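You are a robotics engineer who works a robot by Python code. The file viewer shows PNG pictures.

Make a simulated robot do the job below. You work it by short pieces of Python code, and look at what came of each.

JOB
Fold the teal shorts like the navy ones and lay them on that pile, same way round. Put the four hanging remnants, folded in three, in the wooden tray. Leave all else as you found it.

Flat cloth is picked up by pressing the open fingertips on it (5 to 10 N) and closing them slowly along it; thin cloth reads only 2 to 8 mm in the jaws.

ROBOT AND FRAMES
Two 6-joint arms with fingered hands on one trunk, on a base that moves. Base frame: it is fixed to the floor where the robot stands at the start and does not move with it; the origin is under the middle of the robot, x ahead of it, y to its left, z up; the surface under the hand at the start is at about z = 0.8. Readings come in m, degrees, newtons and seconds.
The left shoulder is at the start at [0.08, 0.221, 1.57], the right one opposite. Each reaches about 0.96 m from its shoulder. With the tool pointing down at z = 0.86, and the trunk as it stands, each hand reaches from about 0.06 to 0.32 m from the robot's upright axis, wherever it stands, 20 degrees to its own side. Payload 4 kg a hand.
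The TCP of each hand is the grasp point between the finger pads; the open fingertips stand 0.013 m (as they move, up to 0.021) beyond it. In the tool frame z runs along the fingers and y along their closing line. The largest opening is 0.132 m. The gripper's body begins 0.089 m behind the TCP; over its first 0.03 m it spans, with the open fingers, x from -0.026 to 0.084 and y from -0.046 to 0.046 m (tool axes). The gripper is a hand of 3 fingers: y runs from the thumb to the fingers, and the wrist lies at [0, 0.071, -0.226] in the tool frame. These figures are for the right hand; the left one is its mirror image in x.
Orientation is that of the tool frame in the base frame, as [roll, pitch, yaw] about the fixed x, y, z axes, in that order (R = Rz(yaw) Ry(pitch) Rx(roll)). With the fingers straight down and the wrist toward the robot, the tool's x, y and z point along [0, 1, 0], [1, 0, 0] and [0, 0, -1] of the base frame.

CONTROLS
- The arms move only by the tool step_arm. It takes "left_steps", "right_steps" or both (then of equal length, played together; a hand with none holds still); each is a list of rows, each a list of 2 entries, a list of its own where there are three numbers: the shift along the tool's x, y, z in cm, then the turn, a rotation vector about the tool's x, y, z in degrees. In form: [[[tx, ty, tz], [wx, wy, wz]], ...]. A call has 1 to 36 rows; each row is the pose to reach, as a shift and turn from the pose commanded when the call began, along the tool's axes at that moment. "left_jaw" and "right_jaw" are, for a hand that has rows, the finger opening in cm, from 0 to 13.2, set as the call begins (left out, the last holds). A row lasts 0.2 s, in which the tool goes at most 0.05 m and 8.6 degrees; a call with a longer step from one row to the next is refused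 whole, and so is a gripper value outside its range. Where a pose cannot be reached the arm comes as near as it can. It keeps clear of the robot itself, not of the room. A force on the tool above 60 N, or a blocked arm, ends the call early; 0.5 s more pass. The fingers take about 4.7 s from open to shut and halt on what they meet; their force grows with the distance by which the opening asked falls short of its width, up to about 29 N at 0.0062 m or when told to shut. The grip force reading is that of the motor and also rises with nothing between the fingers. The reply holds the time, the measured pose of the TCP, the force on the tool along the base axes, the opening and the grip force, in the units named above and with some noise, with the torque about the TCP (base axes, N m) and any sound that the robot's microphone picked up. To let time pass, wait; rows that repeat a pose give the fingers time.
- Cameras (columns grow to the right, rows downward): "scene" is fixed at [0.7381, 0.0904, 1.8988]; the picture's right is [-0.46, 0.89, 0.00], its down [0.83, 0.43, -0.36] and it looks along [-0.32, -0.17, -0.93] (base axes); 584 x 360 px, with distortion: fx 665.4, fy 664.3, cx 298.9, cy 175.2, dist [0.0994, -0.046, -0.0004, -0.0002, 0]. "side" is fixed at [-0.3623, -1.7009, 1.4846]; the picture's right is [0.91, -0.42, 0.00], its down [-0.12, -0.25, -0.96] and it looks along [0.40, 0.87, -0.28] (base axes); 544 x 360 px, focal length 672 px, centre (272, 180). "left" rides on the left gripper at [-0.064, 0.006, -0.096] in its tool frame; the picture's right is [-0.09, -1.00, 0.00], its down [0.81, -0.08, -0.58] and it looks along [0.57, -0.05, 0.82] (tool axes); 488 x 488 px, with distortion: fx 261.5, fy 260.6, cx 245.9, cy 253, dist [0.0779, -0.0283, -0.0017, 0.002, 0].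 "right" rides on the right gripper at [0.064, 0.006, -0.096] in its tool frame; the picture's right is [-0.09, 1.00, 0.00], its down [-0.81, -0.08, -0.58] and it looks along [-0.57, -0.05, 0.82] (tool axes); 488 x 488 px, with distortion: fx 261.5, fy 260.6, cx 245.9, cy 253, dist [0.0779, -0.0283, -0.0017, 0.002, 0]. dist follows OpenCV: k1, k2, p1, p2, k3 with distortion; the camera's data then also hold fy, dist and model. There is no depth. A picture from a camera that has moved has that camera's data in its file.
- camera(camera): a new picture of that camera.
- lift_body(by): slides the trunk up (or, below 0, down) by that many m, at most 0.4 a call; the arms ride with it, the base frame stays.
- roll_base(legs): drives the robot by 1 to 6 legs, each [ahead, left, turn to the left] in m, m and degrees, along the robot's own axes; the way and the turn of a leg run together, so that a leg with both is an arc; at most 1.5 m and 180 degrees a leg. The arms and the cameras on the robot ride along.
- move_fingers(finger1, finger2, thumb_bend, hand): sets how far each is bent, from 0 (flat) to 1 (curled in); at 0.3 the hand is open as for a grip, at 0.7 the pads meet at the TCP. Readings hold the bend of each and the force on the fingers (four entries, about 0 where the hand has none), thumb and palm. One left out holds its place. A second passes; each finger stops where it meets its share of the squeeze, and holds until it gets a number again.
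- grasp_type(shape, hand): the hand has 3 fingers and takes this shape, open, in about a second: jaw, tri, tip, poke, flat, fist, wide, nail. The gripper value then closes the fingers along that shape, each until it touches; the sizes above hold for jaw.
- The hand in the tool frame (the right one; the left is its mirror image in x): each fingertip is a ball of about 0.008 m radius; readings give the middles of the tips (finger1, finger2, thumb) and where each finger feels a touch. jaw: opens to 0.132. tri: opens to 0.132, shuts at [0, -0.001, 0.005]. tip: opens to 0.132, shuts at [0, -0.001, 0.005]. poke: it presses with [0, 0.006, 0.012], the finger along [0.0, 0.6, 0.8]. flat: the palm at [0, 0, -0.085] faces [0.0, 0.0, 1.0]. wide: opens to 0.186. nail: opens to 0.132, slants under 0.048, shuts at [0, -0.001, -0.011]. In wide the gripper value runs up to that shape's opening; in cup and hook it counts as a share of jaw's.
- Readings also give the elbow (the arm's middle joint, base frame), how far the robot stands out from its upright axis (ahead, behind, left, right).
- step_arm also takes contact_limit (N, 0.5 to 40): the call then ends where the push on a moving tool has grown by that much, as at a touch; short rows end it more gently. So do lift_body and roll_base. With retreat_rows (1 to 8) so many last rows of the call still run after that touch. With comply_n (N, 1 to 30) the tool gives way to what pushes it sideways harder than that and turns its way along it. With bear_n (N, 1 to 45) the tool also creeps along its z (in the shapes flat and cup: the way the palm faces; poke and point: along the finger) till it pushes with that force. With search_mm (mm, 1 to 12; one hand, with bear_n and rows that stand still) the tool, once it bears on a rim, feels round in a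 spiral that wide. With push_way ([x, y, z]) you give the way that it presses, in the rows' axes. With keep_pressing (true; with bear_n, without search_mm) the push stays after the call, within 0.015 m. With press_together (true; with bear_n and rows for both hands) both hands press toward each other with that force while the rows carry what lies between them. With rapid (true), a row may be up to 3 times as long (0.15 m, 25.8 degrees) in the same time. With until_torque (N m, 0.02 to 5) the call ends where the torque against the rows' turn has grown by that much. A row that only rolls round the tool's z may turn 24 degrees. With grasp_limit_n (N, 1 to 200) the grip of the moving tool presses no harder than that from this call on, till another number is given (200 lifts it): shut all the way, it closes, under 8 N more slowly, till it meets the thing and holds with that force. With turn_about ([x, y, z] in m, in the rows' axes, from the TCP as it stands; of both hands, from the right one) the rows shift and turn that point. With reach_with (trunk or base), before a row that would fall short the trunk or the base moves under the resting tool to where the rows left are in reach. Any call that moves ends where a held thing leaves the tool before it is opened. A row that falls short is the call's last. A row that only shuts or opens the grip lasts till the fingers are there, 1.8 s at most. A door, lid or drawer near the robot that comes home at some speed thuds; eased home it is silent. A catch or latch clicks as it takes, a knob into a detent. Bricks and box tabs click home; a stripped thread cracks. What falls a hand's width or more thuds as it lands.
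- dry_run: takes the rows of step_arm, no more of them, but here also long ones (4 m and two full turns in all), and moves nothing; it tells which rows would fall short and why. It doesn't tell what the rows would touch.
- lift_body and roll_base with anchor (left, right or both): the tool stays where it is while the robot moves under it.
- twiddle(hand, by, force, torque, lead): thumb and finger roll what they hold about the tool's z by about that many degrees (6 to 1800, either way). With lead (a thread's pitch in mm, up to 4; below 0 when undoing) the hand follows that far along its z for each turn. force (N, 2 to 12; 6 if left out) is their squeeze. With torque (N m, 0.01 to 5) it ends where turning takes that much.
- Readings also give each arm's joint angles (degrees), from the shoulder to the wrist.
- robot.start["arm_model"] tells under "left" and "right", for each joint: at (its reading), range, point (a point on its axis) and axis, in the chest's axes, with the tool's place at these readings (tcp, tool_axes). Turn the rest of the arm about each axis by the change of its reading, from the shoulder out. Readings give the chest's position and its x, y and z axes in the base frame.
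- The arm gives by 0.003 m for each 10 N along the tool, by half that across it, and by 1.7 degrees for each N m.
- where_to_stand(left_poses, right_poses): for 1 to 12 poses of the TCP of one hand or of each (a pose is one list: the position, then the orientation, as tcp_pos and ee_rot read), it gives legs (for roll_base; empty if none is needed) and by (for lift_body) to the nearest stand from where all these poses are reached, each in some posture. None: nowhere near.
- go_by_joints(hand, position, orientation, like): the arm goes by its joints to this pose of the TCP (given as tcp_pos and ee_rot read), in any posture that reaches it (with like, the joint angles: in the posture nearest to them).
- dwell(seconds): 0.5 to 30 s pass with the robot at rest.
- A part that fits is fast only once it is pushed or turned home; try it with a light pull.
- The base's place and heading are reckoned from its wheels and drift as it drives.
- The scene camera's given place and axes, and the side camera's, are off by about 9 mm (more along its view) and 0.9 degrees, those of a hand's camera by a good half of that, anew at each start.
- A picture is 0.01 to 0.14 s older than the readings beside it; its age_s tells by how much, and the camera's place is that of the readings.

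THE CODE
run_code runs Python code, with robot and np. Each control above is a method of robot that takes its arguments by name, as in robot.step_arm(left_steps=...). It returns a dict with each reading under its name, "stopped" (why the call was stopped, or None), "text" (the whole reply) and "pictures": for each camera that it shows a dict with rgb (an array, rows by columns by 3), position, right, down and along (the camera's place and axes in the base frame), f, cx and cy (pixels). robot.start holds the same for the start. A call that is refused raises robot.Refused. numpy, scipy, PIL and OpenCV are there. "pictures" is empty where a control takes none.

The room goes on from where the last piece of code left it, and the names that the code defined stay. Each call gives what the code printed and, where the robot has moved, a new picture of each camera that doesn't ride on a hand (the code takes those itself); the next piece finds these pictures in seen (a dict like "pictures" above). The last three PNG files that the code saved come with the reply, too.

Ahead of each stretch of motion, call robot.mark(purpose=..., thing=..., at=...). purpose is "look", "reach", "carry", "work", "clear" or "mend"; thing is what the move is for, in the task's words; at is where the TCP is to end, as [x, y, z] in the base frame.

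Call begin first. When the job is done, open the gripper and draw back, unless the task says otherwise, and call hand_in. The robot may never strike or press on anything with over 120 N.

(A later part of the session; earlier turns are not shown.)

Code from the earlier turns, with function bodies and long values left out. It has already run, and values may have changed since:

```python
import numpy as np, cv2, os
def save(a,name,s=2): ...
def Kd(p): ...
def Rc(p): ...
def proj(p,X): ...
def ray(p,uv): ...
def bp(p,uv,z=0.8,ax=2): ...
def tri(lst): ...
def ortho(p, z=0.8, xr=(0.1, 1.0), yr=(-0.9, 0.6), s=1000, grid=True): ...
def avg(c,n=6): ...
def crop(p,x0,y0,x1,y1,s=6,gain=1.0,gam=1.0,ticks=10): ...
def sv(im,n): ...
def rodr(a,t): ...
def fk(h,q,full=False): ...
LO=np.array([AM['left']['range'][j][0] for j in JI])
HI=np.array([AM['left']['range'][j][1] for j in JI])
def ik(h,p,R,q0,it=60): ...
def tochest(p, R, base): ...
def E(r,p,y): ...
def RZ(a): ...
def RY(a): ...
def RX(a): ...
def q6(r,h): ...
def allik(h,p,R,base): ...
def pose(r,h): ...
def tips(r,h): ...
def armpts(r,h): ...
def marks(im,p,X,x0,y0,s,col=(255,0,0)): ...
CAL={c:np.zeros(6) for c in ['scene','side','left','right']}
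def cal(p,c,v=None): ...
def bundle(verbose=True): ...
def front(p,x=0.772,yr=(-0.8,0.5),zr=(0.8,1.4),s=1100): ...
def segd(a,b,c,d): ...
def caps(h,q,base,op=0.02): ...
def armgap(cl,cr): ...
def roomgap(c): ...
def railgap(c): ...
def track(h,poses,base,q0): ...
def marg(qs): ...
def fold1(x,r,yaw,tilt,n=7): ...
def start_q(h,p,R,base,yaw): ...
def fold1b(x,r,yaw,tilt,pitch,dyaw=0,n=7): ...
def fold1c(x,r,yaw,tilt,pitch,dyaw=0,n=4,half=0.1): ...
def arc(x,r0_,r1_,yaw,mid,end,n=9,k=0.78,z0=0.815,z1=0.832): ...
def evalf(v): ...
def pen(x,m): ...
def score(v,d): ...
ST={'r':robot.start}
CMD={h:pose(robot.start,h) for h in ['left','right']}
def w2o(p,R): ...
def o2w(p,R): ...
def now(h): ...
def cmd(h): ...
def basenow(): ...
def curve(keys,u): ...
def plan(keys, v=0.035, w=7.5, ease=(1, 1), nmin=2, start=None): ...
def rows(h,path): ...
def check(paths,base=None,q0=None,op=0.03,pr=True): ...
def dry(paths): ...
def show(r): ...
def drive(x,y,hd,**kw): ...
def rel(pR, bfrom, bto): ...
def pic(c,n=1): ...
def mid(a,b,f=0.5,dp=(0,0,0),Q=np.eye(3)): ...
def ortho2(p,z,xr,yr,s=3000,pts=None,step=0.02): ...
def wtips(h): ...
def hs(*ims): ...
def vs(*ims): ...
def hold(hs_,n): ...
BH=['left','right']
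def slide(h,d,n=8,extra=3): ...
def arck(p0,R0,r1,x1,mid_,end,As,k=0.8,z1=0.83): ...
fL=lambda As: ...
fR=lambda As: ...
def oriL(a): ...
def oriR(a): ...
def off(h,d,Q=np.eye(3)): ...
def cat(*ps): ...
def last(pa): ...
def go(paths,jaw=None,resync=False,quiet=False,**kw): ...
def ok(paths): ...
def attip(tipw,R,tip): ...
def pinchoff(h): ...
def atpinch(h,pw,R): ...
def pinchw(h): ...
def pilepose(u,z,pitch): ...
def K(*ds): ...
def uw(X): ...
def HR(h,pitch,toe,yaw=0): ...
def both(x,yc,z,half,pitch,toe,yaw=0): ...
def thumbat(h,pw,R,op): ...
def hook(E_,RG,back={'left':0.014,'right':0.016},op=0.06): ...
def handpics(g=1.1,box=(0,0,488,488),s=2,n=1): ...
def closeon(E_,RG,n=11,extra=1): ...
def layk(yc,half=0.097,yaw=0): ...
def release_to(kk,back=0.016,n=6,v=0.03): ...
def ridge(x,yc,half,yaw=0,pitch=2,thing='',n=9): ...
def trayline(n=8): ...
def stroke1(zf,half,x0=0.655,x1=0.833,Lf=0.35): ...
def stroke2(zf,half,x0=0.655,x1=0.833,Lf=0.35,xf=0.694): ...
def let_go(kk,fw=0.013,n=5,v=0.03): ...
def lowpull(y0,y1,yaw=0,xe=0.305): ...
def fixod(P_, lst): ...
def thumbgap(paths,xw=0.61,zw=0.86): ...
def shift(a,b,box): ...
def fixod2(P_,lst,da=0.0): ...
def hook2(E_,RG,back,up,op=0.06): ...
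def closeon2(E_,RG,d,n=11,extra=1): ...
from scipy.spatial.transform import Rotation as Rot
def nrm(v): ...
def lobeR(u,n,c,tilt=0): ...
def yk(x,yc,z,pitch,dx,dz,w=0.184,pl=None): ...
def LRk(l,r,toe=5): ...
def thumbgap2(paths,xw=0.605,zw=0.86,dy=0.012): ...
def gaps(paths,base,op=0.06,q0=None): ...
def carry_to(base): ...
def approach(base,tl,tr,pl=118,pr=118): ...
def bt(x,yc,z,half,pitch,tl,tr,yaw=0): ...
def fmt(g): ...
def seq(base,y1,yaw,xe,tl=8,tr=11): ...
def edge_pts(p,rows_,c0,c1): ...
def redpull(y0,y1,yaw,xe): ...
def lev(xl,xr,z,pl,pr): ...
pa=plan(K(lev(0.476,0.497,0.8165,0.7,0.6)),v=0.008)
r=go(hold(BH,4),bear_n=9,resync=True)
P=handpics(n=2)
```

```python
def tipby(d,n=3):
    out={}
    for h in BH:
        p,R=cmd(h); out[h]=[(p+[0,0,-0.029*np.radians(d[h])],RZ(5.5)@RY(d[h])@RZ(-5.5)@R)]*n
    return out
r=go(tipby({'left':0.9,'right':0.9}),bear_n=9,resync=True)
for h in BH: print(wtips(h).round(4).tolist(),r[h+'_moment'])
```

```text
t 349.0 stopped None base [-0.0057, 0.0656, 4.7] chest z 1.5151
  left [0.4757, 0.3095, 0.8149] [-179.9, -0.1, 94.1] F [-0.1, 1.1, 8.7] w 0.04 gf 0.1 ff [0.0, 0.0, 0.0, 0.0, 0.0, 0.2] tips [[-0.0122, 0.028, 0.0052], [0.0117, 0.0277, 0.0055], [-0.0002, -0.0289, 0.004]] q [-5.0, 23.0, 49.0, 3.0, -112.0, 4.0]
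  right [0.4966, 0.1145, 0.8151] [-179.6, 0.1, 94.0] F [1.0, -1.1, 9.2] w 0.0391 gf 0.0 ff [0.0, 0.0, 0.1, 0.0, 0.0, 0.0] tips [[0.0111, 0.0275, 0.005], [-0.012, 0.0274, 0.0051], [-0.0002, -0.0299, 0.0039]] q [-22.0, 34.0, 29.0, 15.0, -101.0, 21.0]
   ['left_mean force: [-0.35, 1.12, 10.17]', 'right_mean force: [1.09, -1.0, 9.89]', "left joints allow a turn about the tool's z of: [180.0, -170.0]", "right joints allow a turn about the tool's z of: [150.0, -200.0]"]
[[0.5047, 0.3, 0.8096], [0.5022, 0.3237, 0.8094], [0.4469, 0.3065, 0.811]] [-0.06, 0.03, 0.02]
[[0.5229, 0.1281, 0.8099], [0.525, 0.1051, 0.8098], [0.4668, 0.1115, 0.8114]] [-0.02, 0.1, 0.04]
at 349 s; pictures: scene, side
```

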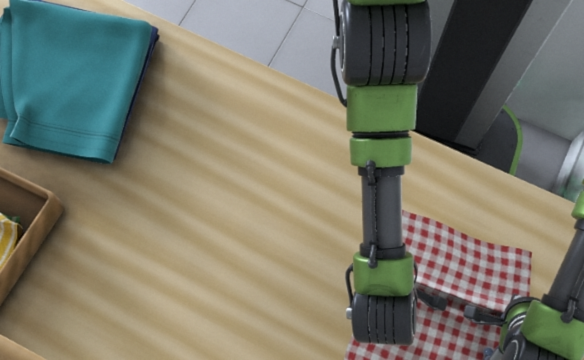

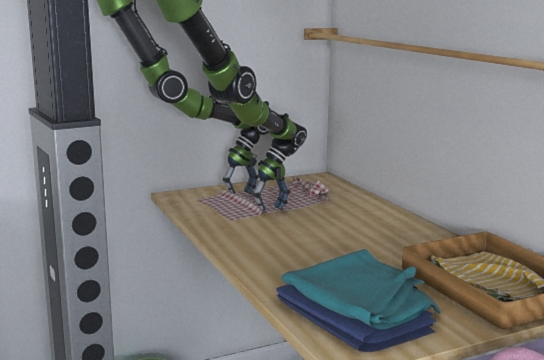

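```python
r=go(hold(BH,9),jaw=0,bear_n=9,resync=True)
for h in BH: print(wtips(h).round(4).tolist(),r[h+'_moment'])
P=handpics(n=2)
sv(crop(P['side'],190,165,340,230,12,1.15),'c.png')
```

```text
t 353.5 stopped None base [-0.0057, 0.0656, 4.7] chest z 1.5153
  left [0.4759, 0.3086, 0.8151] [180.0, 0.0, 94.1] F [0.9, -1.8, 7.3] w 0.0 gf 28.4 ff [0.1, 0.0, 0.0, 0.0, 0.0, 0.0] tips [[-0.0125, 0.0022, 0.0039], [0.0122, 0.0059, 0.005], [-0.0002, -0.0035, 0.0036]] q [-5.0, 23.0, 49.0, 3.0, -112.0, 4.0]
  right [0.4956, 0.1156, 0.8136] [-179.5, 0.0, 93.9] F [-2.0, 1.1, 12.1] w 0.0024 gf 29.4 ff [0.0, 0.1, 0.0, 0.1, 0.0, 0.0] tips [[0.0116, 0.0031, 0.0026], [-0.0121, 0.0031, 0.0045], [0.0, -0.0093, 0.0022]] q [-23.0, 35.0, 28.0, 15.0, -100.0, 21.0]
   ['left_mean force: [0.37, -1.89, 8.74]', 'right_mean force: [-1.0, 1.78, 8.37]', "left joints allow a turn about the tool's z of: [180.0, -170.0]", "right joints allow a turn about the tool's z of: [150.0, -200.0]"]
[[0.4793, 0.2963, 0.8112], [0.4806, 0.3213, 0.8101], [0.4725, 0.308, 0.8115]] [-0.09, 0.05, 0.06]
[[0.4976, 0.1274, 0.811], [0.4997, 0.1038, 0.8091], [0.4863, 0.1147, 0.8115]] [-0.02, 0.05, 0.01]
at 353 s; pictures: scene, side, a.png, c.png
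```

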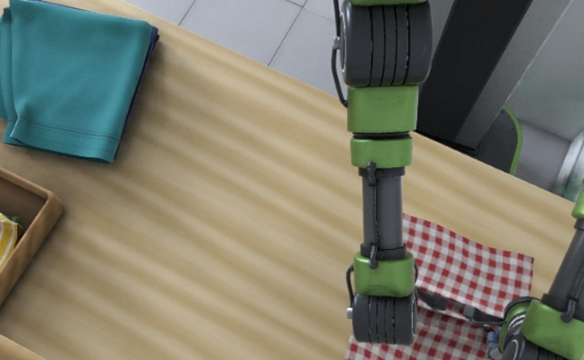

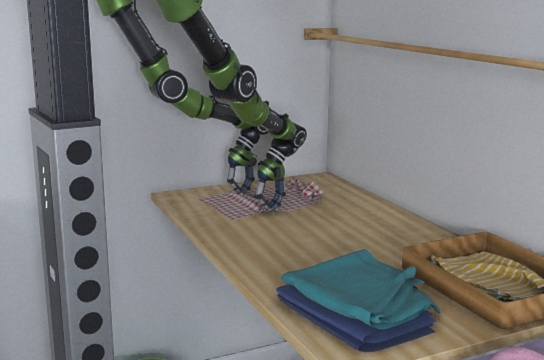

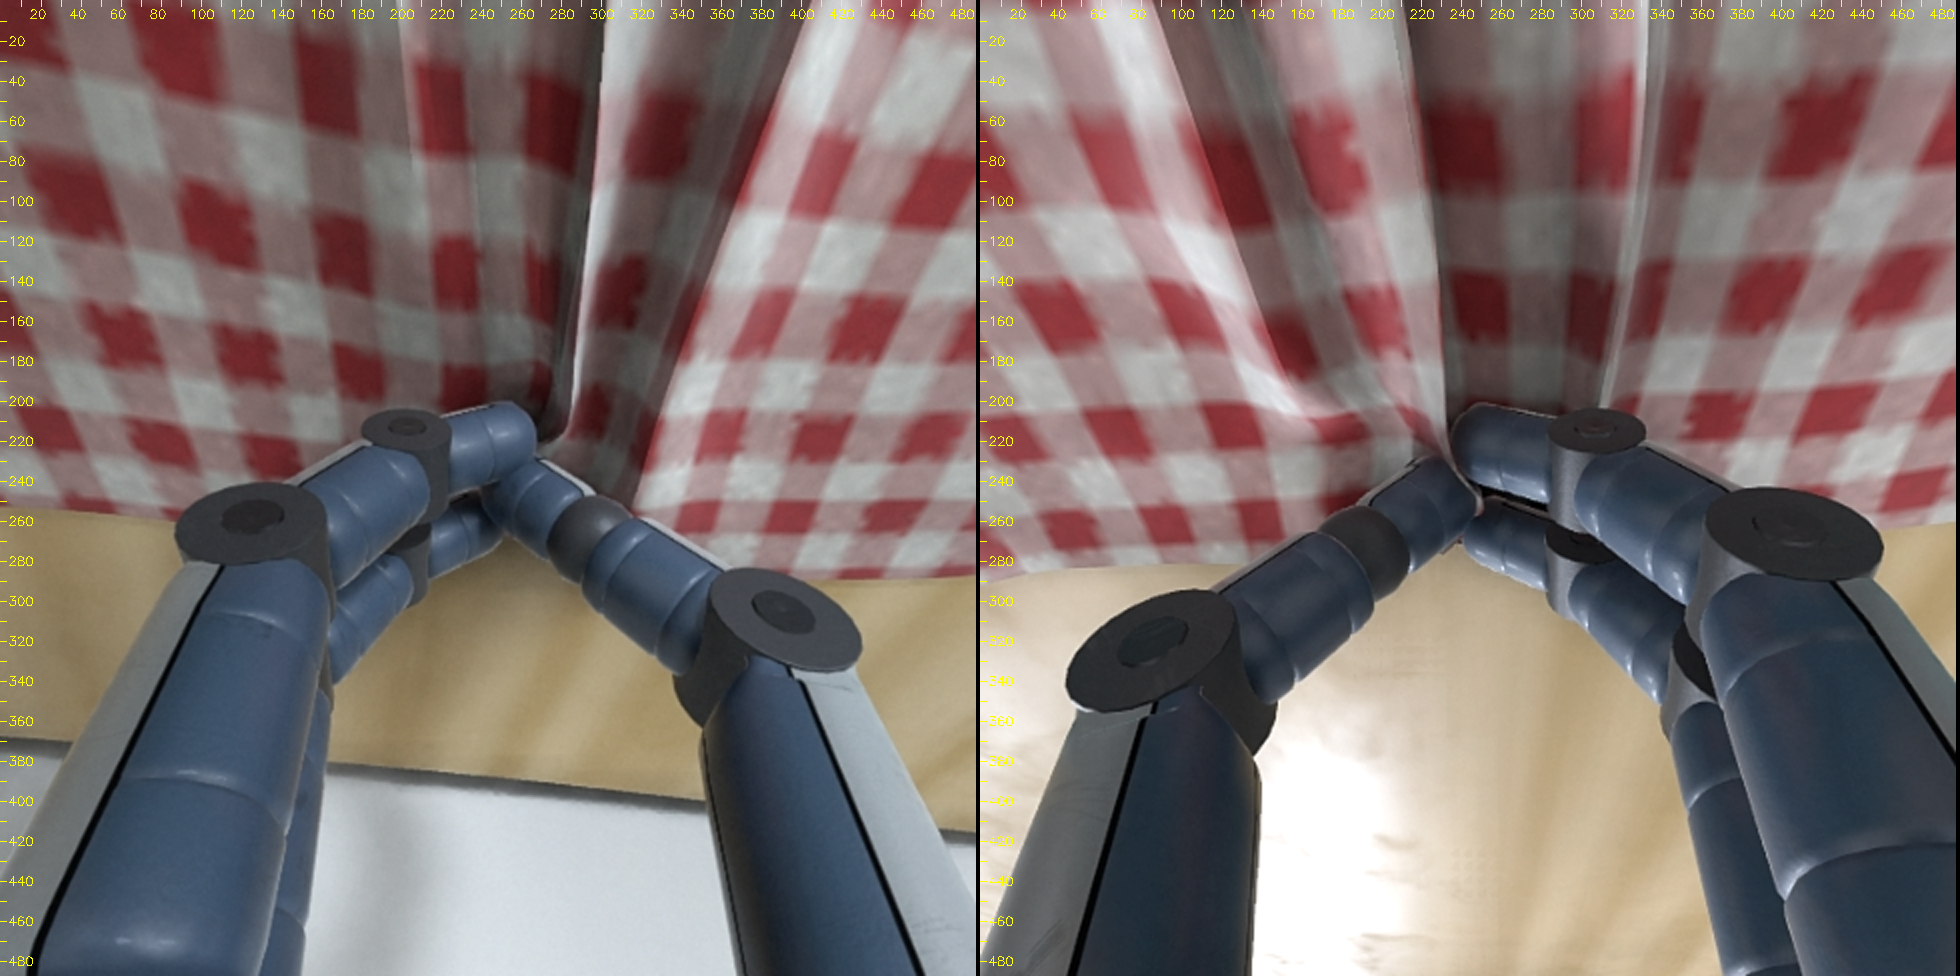

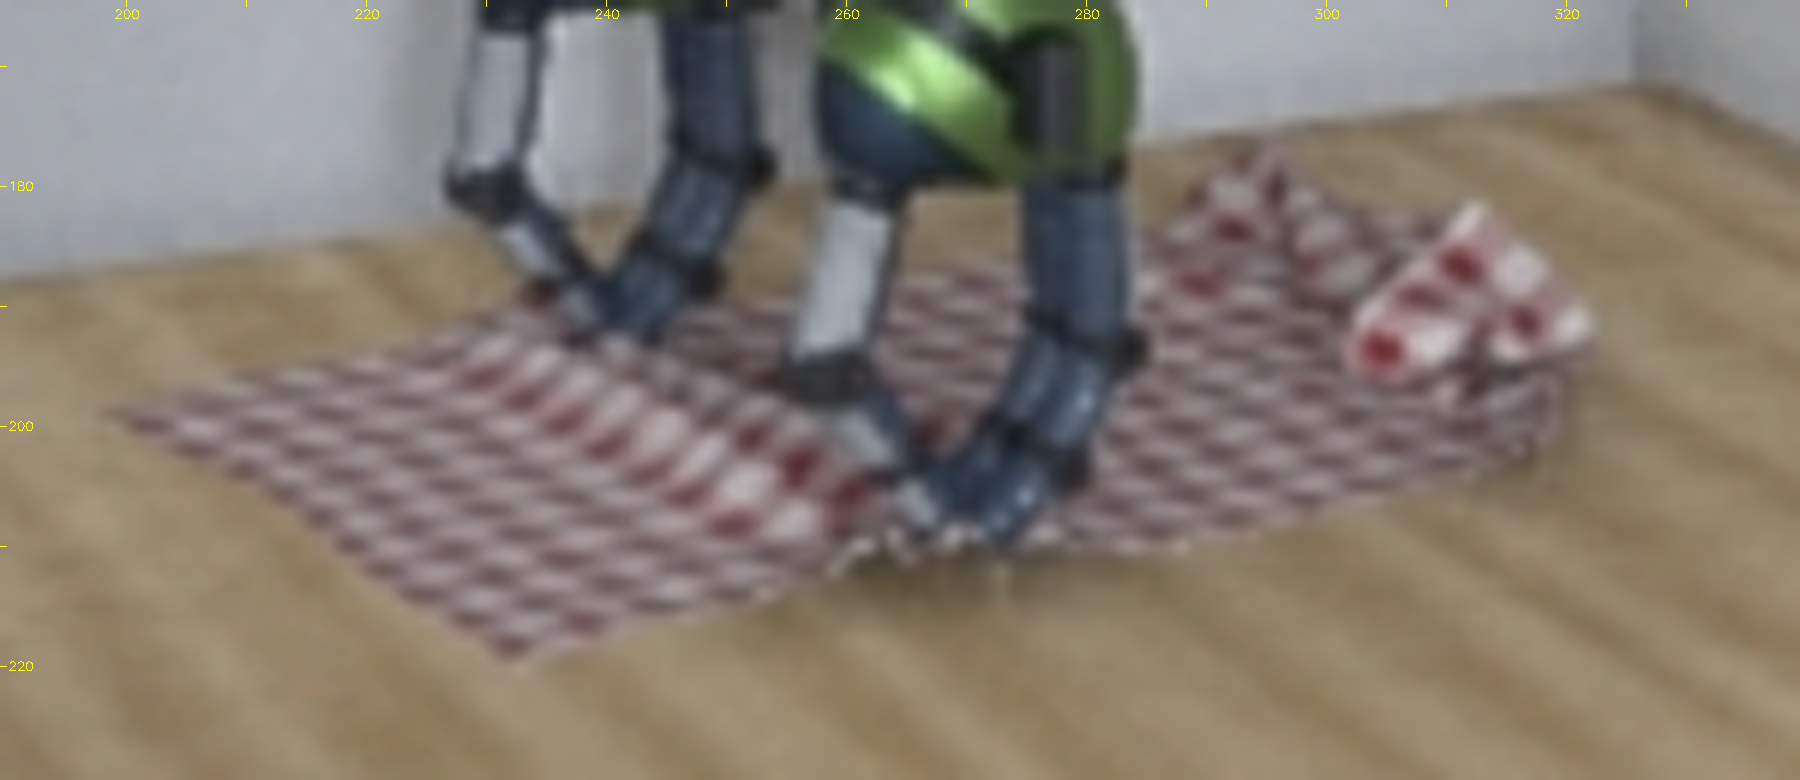

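```python
pa=plan(K(both(0.487,0.212,0.845,.0965,8,1,5.5),both(0.505,0.205,0.95,.0955,39,4,5.5),both(0.540,0.165,1.10,.095,62,5,6),both(0.557,0.1025,1.262,.095,79,5,6)),v=0.028,w=6.5)
print(fmt(gaps(pa,basenow(),0.0)[0]),len(pa['left']))
assert ok(pa)
robot.mark(purpose='carry',thing='red remnant',at=[0.557,0.1025,1.262])
go(pa)
P=handpics(n=3)
sv(crop(P['side'],220,20,380,240,5,1.15),'b.png')
```

```text
{'err': 0.0001, 'wall': 0.08, 'arm': 0.011, 'marg': [1, 6], 'q5': [97, 97], 'elb': [54, 37], 'dq': [11, 16]} 20
t 358.9 stopped None base [-0.0057, 0.0656, 4.7] chest z 1.5152
  left [0.5477, 0.1964, 1.2582] [101.3, -0.1, 89.9] F [3.9, 2.0, -0.5] w 0.0008 gf 3.1 ff [0.0, 0.1, 0.0, 0.0, 0.0, 0.1] tips [[-0.0117, 0.0029, 0.0038], [0.0127, 0.0031, 0.0028], [0.0009, -0.0036, -0.0017]] q [-28.0, 2.0, 136.0, -14.0, -102.0, 15.0]
  right [0.5652, 0.0064, 1.258] [100.9, -0.2, 99.9] F [-4.9, -0.2, 2.1] w 0.0018 gf 29.0 ff [0.0, 0.0, 0.1, 0.0, 0.0, 0.0] tips [[0.0121, 0.0023, 0.0024], [-0.0121, 0.0031, 0.0045], [0.0, -0.008, 0.0013]] q [-15.0, -2.0, 141.0, -6.0, -100.0, 7.0]
   ["left joints allow a turn about the tool's z of: [200.0, -140.0]", "right joints allow a turn about the tool's z of: [150.0, -180.0]"]
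at 360 s; pictures: scene, side, a.png, b.png
```

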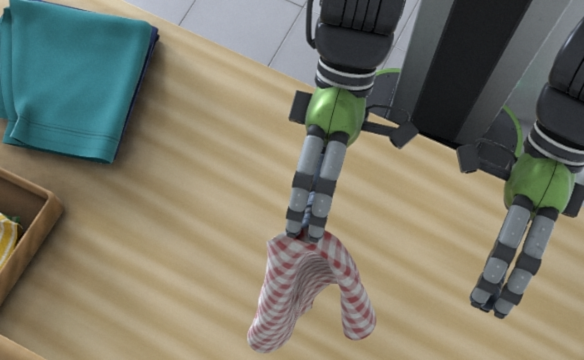

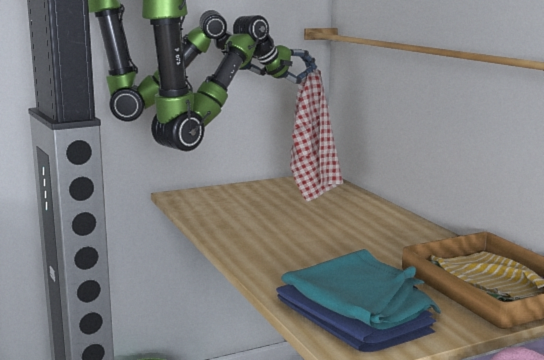

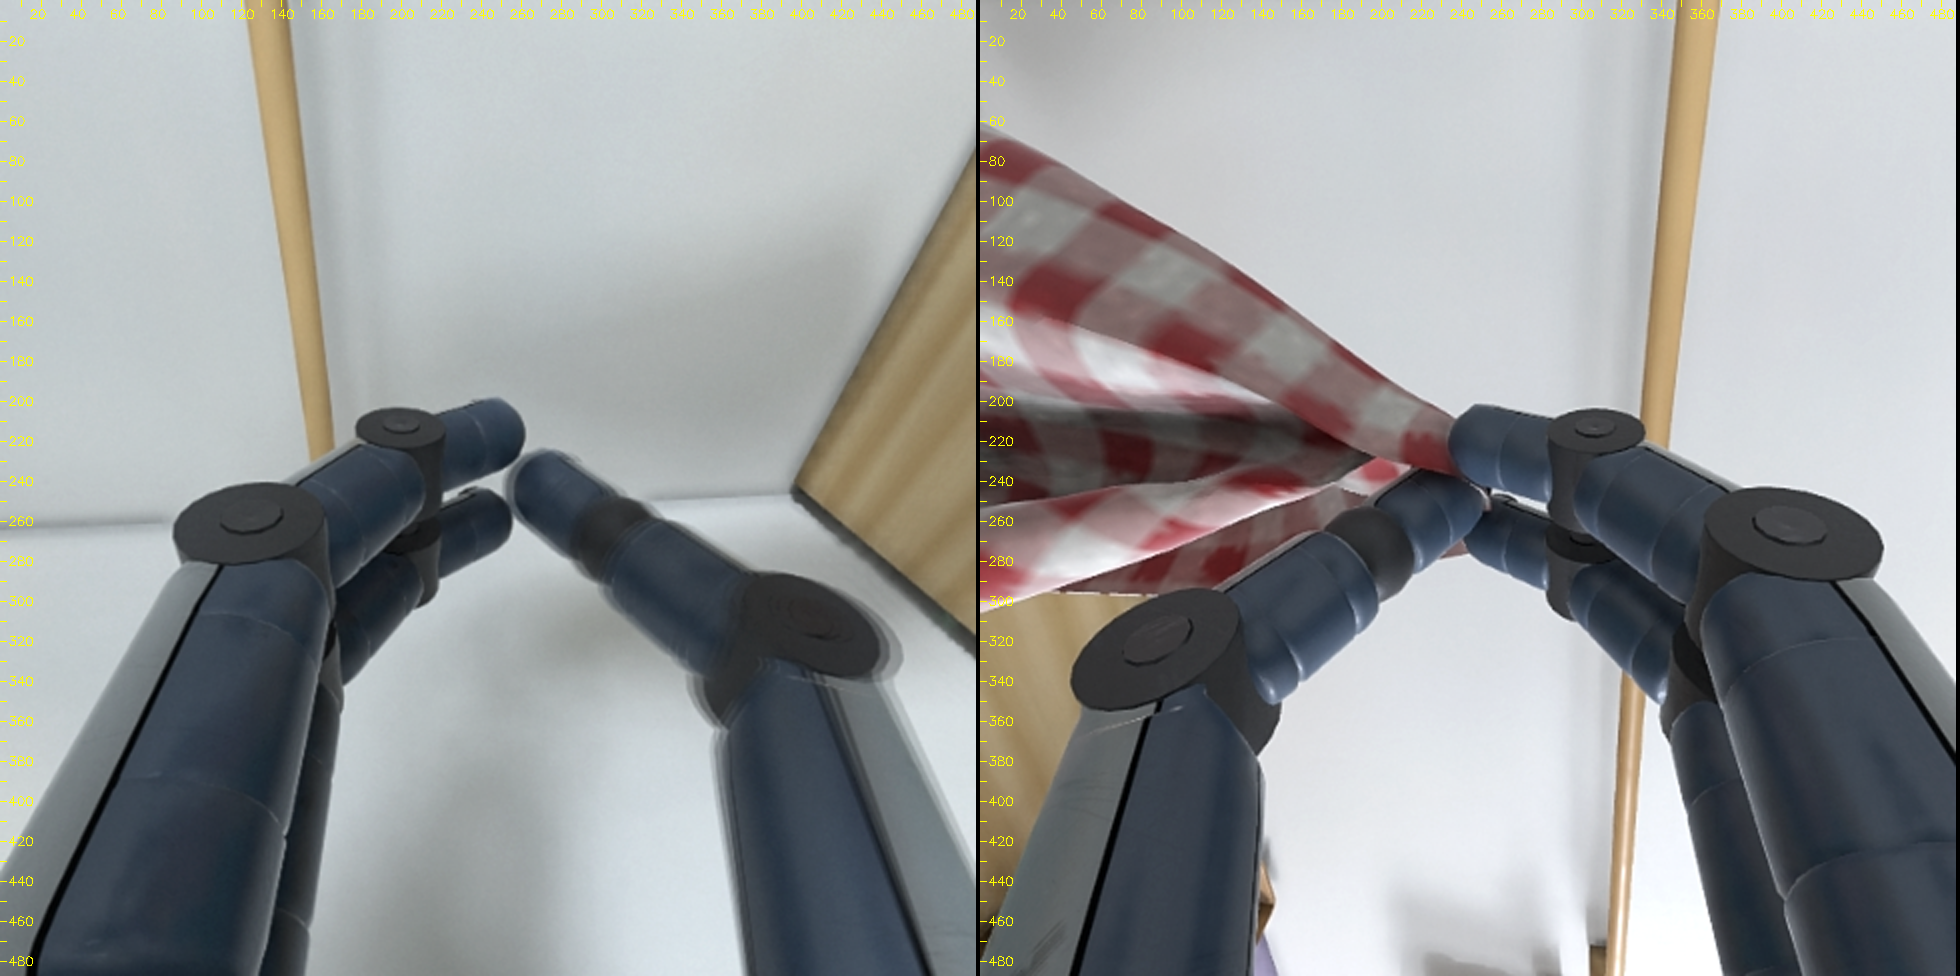

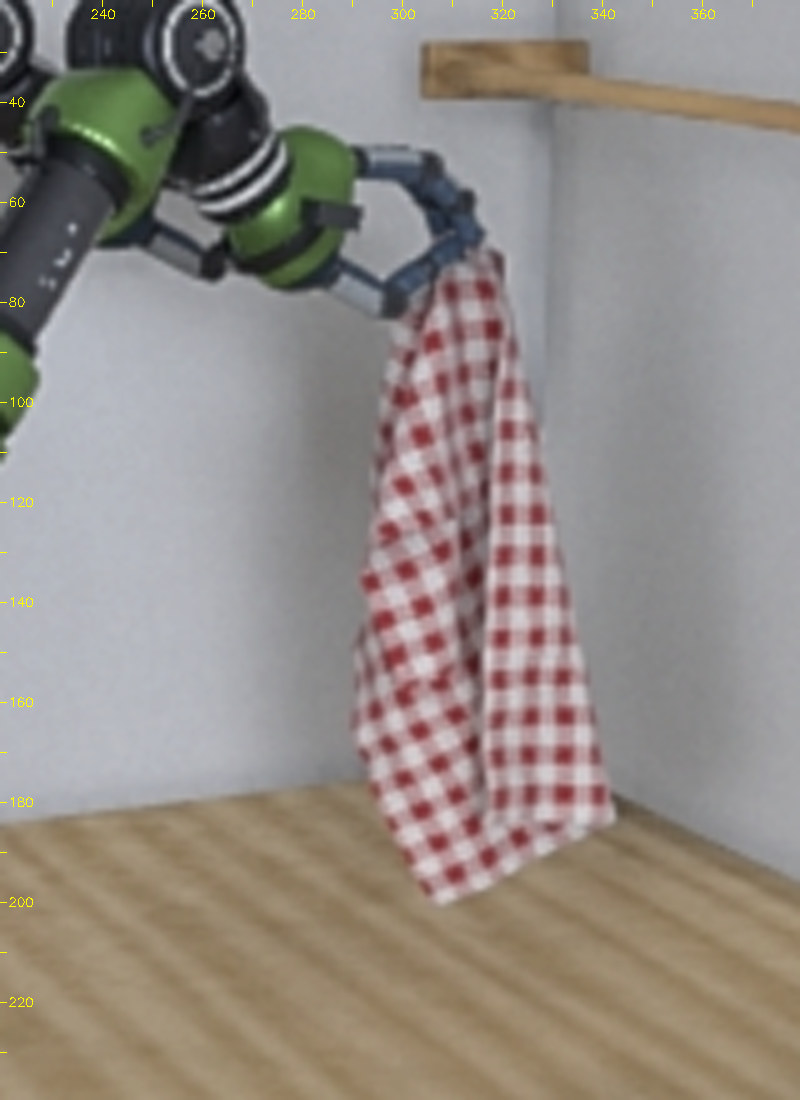

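```python
P={c:pic(c,5) for c in CAL}; PH=P
sv(crop(P['scene'],235,215,395,360,8,1.1),'a.png')
sv(crop(P['side'],270,55,360,210,9,1.15),'b.png')
sv(crop(P['right'],0,40,260,330,4,1.15),'c.png')
for h in BH: print(h,now(h)[0].round(4),proj(P['scene'],wtips(h)).round(1).tolist(),proj(P['side'],wtips(h)).round(1).tolist())
```

```text
left [0.5477 0.1964 1.2582] [[479.1, 294.7], [504.3, 305.2], [492.7, 295.4]] [[278.1, 59.7], [274.3, 58.8], [274.3, 61.1]]
right [0.5652 0.0064 1.258 ] [[316.4, 230.4], [292.4, 226.0], [305.5, 227.3]] [[307.3, 65.4], [313.2, 66.0], [309.0, 69.3]]
at 360 s; pictures: a.png, b.png, c.png
```

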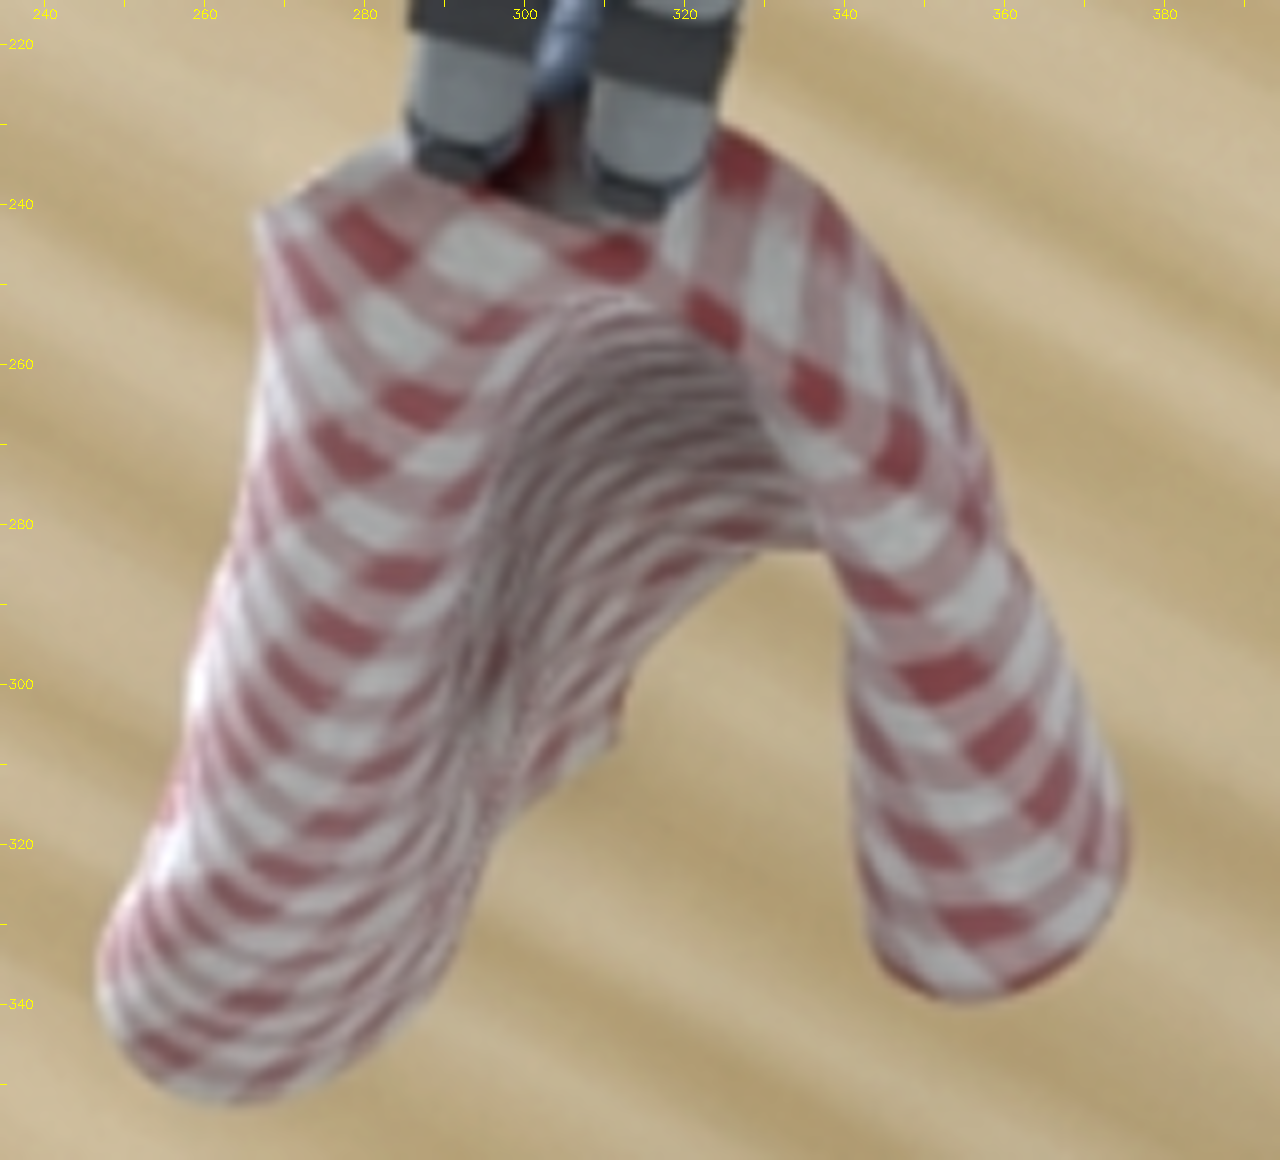

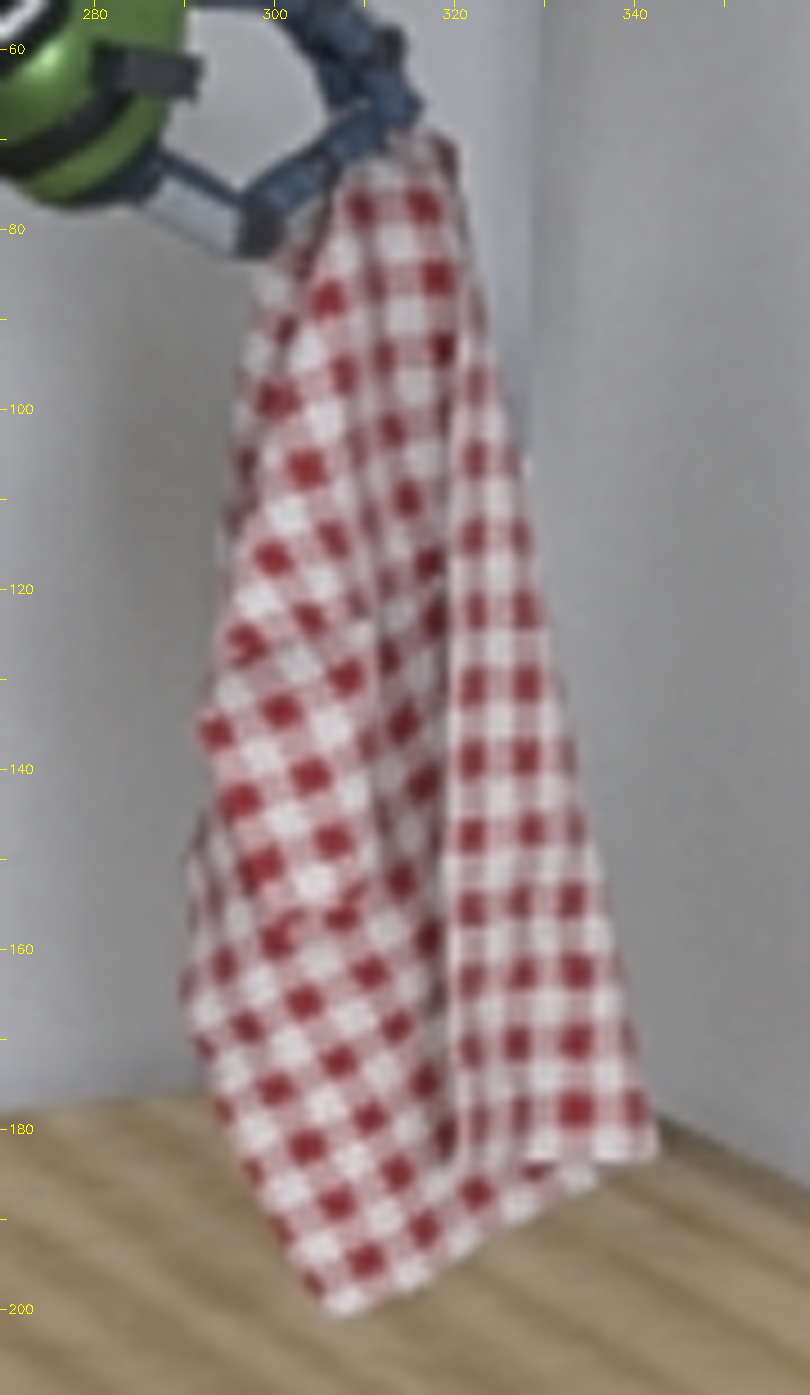

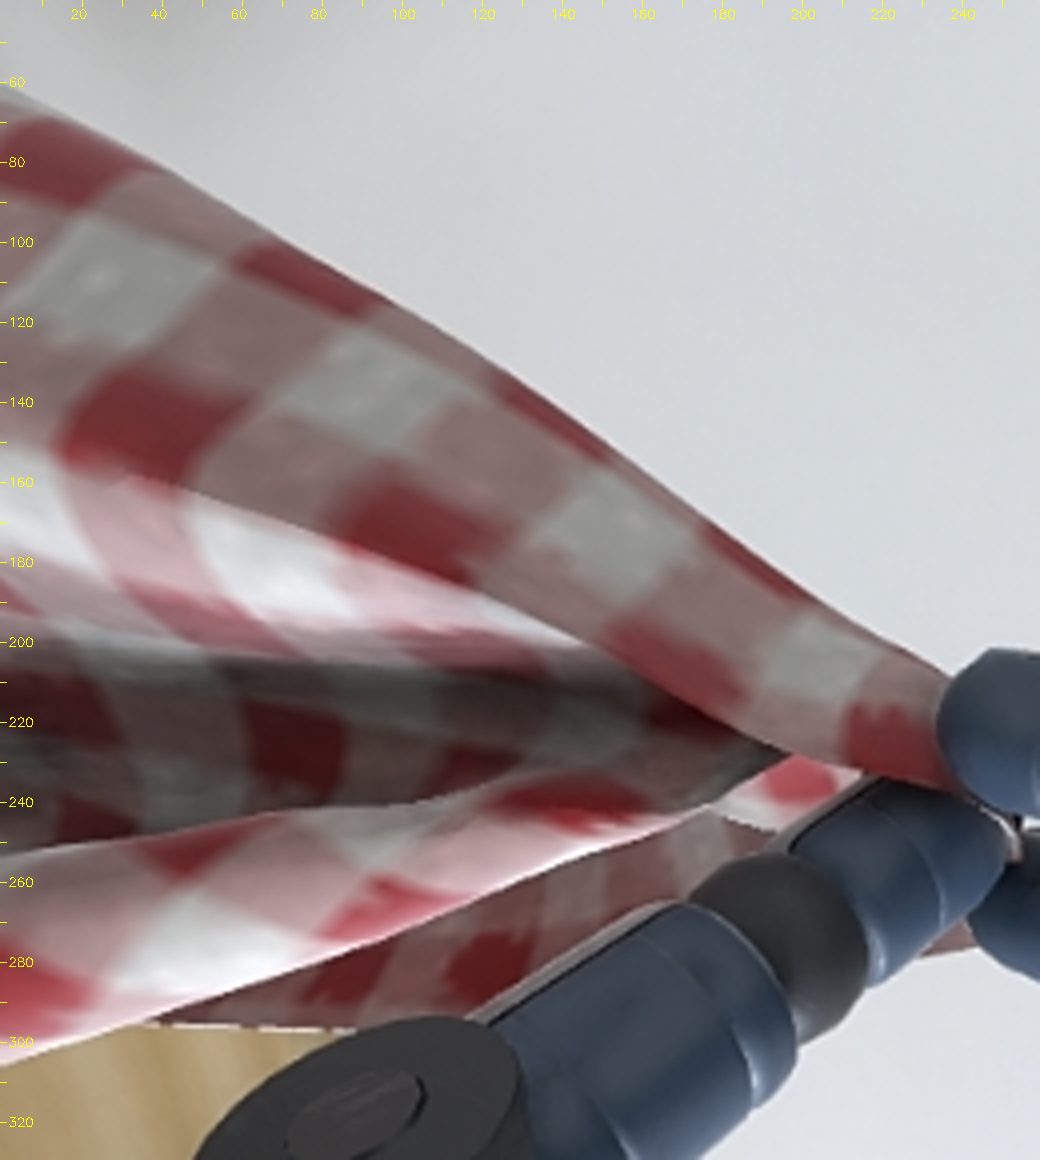

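```python
pin=wtips('right').mean(0)+now('right')[1][:,2]*0.002; print(pin)
def onsphere(p,uv,c_,d):
    v=ray(p,[uv])[0]; o=np.array(p['position']); b=v@(o-c_); D=b*b-((o-c_)@(o-c_)-d*d)
    return o+v*(-b+np.sqrt(max(D,0)))
for uv,d in [((357,339),0.224),((375,321),0.219),((343,330),0.232),((357,330),0.205),((370,322),0.19),((346,270),0.085),((355,279),0.105),((310,246),0.022),((323,255),0.04),((336,264),0.062),((265,352),0.385),((312,307),0.41),((330,283),0.44)]:
    X=onsphere(P['scene'],uv,pin,d); print(uv,d,X.round(3),'side',proj(P['side'],X).round(0).tolist(),'right',proj(P['right'],X).round(0).tolist())
```

```text
[0.56959242 0.00728541 1.25625393]
(357, 339) 0.224 [0.612 0.102 1.058] side [[307.0, 127.0]] right [[-84.0, 50.0]]
(375, 321) 0.219 [0.584 0.113 1.065] side [[297.0, 125.0]] right [[-10000.0, -10000.0]]
(343, 330) 0.232 [0.608 0.082 1.04 ] side [[308.0, 134.0]] right [[-98.0, 92.0]]
(357, 330) 0.205 [0.605 0.098 1.076] side [[306.0, 122.0]] right [[-73.0, 53.0]]
(370, 322) 0.19 [0.593 0.107 1.096] side [[301.0, 115.0]] right [[-10000.0, -10000.0]]
(346, 270) 0.085 [0.572 0.059 1.189] side [[302.0, 88.0]] right [[79.0, 115.0]]
(355, 279) 0.105 [0.573 0.072 1.173] side [[301.0, 93.0]] right [[36.0, 82.0]]
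(310, 246) 0.022 [0.578 0.018 1.239] side [[311.0, 73.0]] right [[213.0, 212.0]]
(323, 255) 0.04 [0.577 0.033 1.226] side [[308.0, 76.0]] right [[183.0, 179.0]]
(336, 264) 0.062 [0.576 0.048 1.21 ] side [[305.0, 81.0]] right [[139.0, 143.0]]
(265, 352) 0.385 [ 0.665 -0.008  0.883] side [[338.0, 188.0]] right [[-86.0, 212.0]]
(312, 307) 0.41 [0.569 0.022 0.847] side [[305.0, 201.0]] right [[-10000.0, -10000.0]]
(330, 283) 0.44 [0.516 0.029 0.82 ] side [[289.0, 211.0]] right [[-10000.0, -10000.0]]
at 360 s; pictures: none, as the robot has not moved
```

```python
for toe,pt in ((50,95),(60,95),(70,95),(60,105)):
    R_=HR('left',pt,toe); E=np.array([0.555,0.105,1.06])
    pre_=(E-0.09*R_[:,2]+[0,0,0.005],R_)
    pa=plan({'left':[(np.array([0.53,0.215,1.16]),HR('left',85,toe*0.45)),pre_,(E+[0,0,0.03],R_),(np.array([0.555,0.165,1.16]),HR('left',88,toe)),(np.array([0.55,0.197,1.25]),HR('left',80,toe))]},v=0.03)
    pa['right']=[cmd('right')]*len(pa['left'])
    g,Q=gaps(pa,basenow()); print(toe,pt,fmt(g)); print('   ',Q['left'][::4].round().tolist())
    tb=(0.084,-0.55,0,1.5152); zf=0.828
    ks=[(0.647,zf+0.42,75),(0.657,zf+0.385,72),(0.745,zf+0.325,66),(0.835,zf+0.26,61),(0.837,zf+0.18,52),(0.822,zf+0.15,49),(0.77,zf+0.098,43),(0.715,zf+0.05,34),(0.68,zf+0.027,24)]
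    KK=[{'left':(np.array([x,-0.5,z]),HR('left',max(p_,35),toe)),'right':(np.array([x,-0.69,z]),HR('right',p_,5))} for x,z,p_ in ks]
    pb=plan(K(*KK[1:]),start=KK[0],v=0.03)
    g,Q2=gaps(pb,tb,0.0,{h:Q[h][-1] for h in BH}); print('  tray',fmt(g)); print('   ',Q2['left'][::4].round().tolist())
print(LO,HI)
```

```text
50 95 {'err': 0.0001, 'wall': 0.039, 'arm': 0.035, 'marg': [9, 7], 'q5': [60, 101], 'elb': [100, 140], 'dq': [13, 0]}
    [[-25.0, 0.0, 136.0, -12.0, -99.0, 13.0], [-5.0, -14.0, 126.0, 20.0, -70.0, -26.0], [2.0, -12.0, 103.0, 50.0, -65.0, -70.0], [-8.0, -4.0, 104.0, 42.0, -64.0, -54.0], [1.0, 2.0, 119.0, 36.0, -92.0, -46.0]]
  tray {'err': 0.0, 'wall': 0.728, 'arm': 0.089, 'marg': [6, 9], 'q5': [82, 85], 'elb': [54, 62], 'dq': [8, 7]}
    [[-3.0, 8.0, 127.0, 26.0, -109.0, -33.0], [-4.0, 16.0, 107.0, 20.0, -102.0, -38.0], [-4.0, 30.0, 77.0, 16.0, -91.0, -43.0], [-7.0, 35.0, 54.0, 7.0, -82.0, -43.0], [-11.0, 26.0, 58.0, -0.0, -85.0, -39.0], [-14.0, 18.0, 63.0, -3.0, -85.0, -36.0]]
60 95 {'err': 0.0001, 'wall': 0.016, 'arm': 0.037, 'marg': [4, 7], 'q5': [70, 101], 'elb': [95, 140], 'dq': [13, 0]}
    [[-25.0, -0.0, 137.0, -11.0, -98.0, 12.0], [-3.0, -13.0, 126.0, 23.0, -74.0, -31.0], [8.0, -6.0, 98.0, 52.0, -77.0, -76.0], [-6.0, 1.0, 97.0, 48.0, -71.0, -65.0], [3.0, 7.0, 113.0, 42.0, -98.0, -55.0]]
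  tray {'err': 0.0, 'wall': 0.726, 'arm': 0.104, 'marg': [3, 9], 'q5': [80, 85], 'elb': [47, 62], 'dq': [9, 7]}
    [[0.0, 12.0, 122.0, 32.0, -112.0, -42.0], [-2.0, 19.0, 102.0, 24.0, -105.0, -49.0], [-3.0, 33.0, 70.0, 19.0, -92.0, -55.0], [-6.0, 39.0, 47.0, 8.0, -80.0, -55.0], [-10.0, 29.0, 54.0, -0.0, -83.0, -50.0], [-13.0, 20.0, 61.0, -4.0, -84.0, -47.0]]
70 95 {'err': 0.0002, 'wall': -0.004, 'arm': 0.036, 'marg': [0, 7], 'q5': [77, 101], 'elb': [86, 140], 'dq': [12, 0]}
    [[-25.0, 0.0, 137.0, -11.0, -99.0, 12.0], [-3.0, -11.0, 128.0, 22.0, -78.0, -28.0], [9.0, -3.0, 103.0, 48.0, -82.0, -70.0], [1.0, 5.0, 87.0, 54.0, -80.0, -81.0], [2.0, 8.0, 99.0, 48.0, -93.0, -69.0], [6.0, 16.0, 112.0, 45.0, -113.0, -58.0]]
  tray {'err': 0.0023, 'wall': 0.712, 'arm': 0.119, 'marg': [0, 9], 'q5': [77, 85], 'elb': [36, 62], 'dq': [10, 7]}
    [[2.0, 16.0, 116.0, 36.0, -115.0, -51.0], [-0.0, 23.0, 95.0, 27.0, -107.0, -59.0], [-1.0, 38.0, 62.0, 21.0, -92.0, -66.0], [-5.0, 45.0, 36.0, 10.0, -77.0, -67.0], [-9.0, 32.0, 49.0, -0.0, -81.0, -61.0], [-12.0, 22.0, 58.0, -4.0, -82.0, -57.0]]
60 105 {'err': 0.0002, 'wall': 0.018, 'arm': 0.037, 'marg': [4, 7], 'q5': [63, 101], 'elb': [85, 140], 'dq': [13, 0]}
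    [[-25.0, 0.0, 137.0, -11.0, -99.0, 12.0], [-3.0, -13.0, 126.0, 23.0, -74.0, -30.0], [8.0, -7.0, 95.0, 59.0, -71.0, -80.0], [-4.0, 0.0, 87.0, 63.0, -63.0, -80.0], [2.0, 4.0, 109.0, 43.0, -91.0, -58.0], [5.0, 13.0, 119.0, 40.0, -111.0, -49.0]]
  tray {'err': 0.0, 'wall': 0.726, 'arm': 0.104, 'marg': [3, 9], 'q5': [80, 85], 'elb': [47, 62], 'dq': [9, 7]}
    [[0.0, 12.0, 122.0, 32.0, -112.0, -42.0], [-2.0, 19.0, 102.0, 24.0, -105.0, -49.0], [-3.0, 33.0, 70.0, 19.0, -92.0, -55.0], [-6.0, 39.0, 47.0, 8.0, -80.0, -55.0], [-10.0, 29.0, 54.0, -0.0, -83.0, -50.0], [-13.0, 20.0, 61.0, -4.0, -84.0, -47.0]]
[-107.  -66.    2. -164. -115. -172.] [107. 124. 147. 164. 115. 172.]
at 360 s; pictures: none, as the robot has not moved
```

```python
RL=HR('left',96,55); E=np.array([0.555,0.105,1.06])
pre_=(E-0.08*RL[:,2]+[0,0,0.008],RL)
pa=plan({'left':[(np.array([0.528,0.198,1.17]),HR('left',86,26)),pre_]},v=0.03,w=7)
pb=dict(pa); pb['right']=[cmd('right')]*len(pa['left'])
print(fmt(gaps(pb,basenow())[0]),pre_[0],len(pa['left']))
assert ok(pa)
robot.mark(purpose='mend',thing='red remnant',at=pre_[0].round(3).tolist())
go(pa,jaw=6)
P={c:pic(c,4) for c in CAL}; PH2=P
sv(crop(P['left'],0,0,488,488,3,1.15),'a.png')
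sv(crop(P['scene'],235,190,460,360,6,1.1),'b.png')
```

```text
{'err': 0.0001, 'wall': 0.042, 'arm': 0.032, 'marg': [10, 7], 'q5': [68, 101], 'elb': [99, 140], 'dq': [12, 0]} [0.50936525 0.17017317 1.05963772] 11
Traceback (most recent call last):
  File "code167", line 8, in <module>
    go(pa,jaw=6)
    ~~^^^^^^^^^^
  File "code28", line 14, in go
    tgt=w2o(*p[i:i+36][-1]); m=pose(r,h); o=np.linalg.norm(tgt[0]-m[0])
                               ~~~~^^^^^
  File "code5", line 2, in pose
    def pose(r,h): return np.array(r[h+'_tcp_pos']),E(*r[h+'_ee_rot'])
                                                    ~^^^^^^^^^^^^^^^^^
TypeError: 'numpy.ndarray' object is not callable
at 363 s; pictures: scene, side
```

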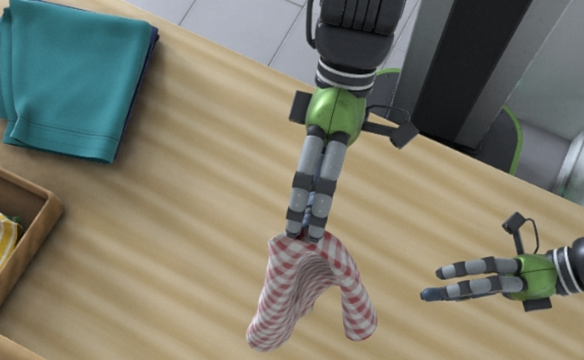

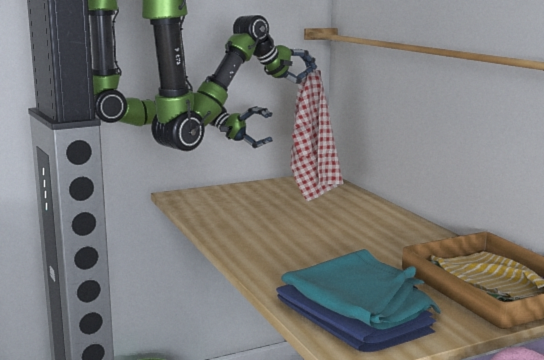

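```python
E=lambda r_,p_,y_: Rot.from_euler('xyz',[r_,p_,y_],degrees=True).as_matrix()
CMD['left']=w2o(*pre_); show(ST['r'])
print(np.degrees(Rot.from_matrix(now('left')[1].T@pre_[1]).magnitude()))
P={c:pic(c,4) for c in CAL}; PH2=P
sv(crop(P['left'],0,0,488,488,3,1.15),'a.png')
sv(crop(P['scene'],235,190,460,360,6,1.1),'b.png')
```

```text
t 363.2 stopped None base [-0.0057, 0.0656, 4.7] chest z 1.5152
  left [0.5091, 0.1704, 1.0563] [84.0, 0.0, 33.7] F [2.1, 3.1, -2.9] w 0.0596 gf 0.1 ff [0.1, 0.0, 0.1, 0.1, 0.0, 0.1] tips [[-0.0121, 0.0382, 0.0063], [0.0125, 0.0374, 0.0049], [-0.0006, -0.0395, 0.0041]] q [4.0, -8.0, 99.0, 53.0, -69.0, -75.0]
  right [0.5654, 0.0065, 1.2585] [100.9, -0.2, 99.9] F [-5.0, -0.4, 1.7] w 0.0018 gf 28.6 ff [0.0, 0.0, 0.0, 0.0, 0.0, 0.1] tips [[0.0121, 0.0023, 0.0024], [-0.0121, 0.0031, 0.0045], [0.0, -0.008, 0.0013]] q [-15.0, -2.0, 141.0, -6.0, -100.0, 7.0]
   ["left joints allow a turn about the tool's z of: [60.0, -270.0]"]
1.6316971977677255e-14
at 363 s; pictures: a.png, b.png
```

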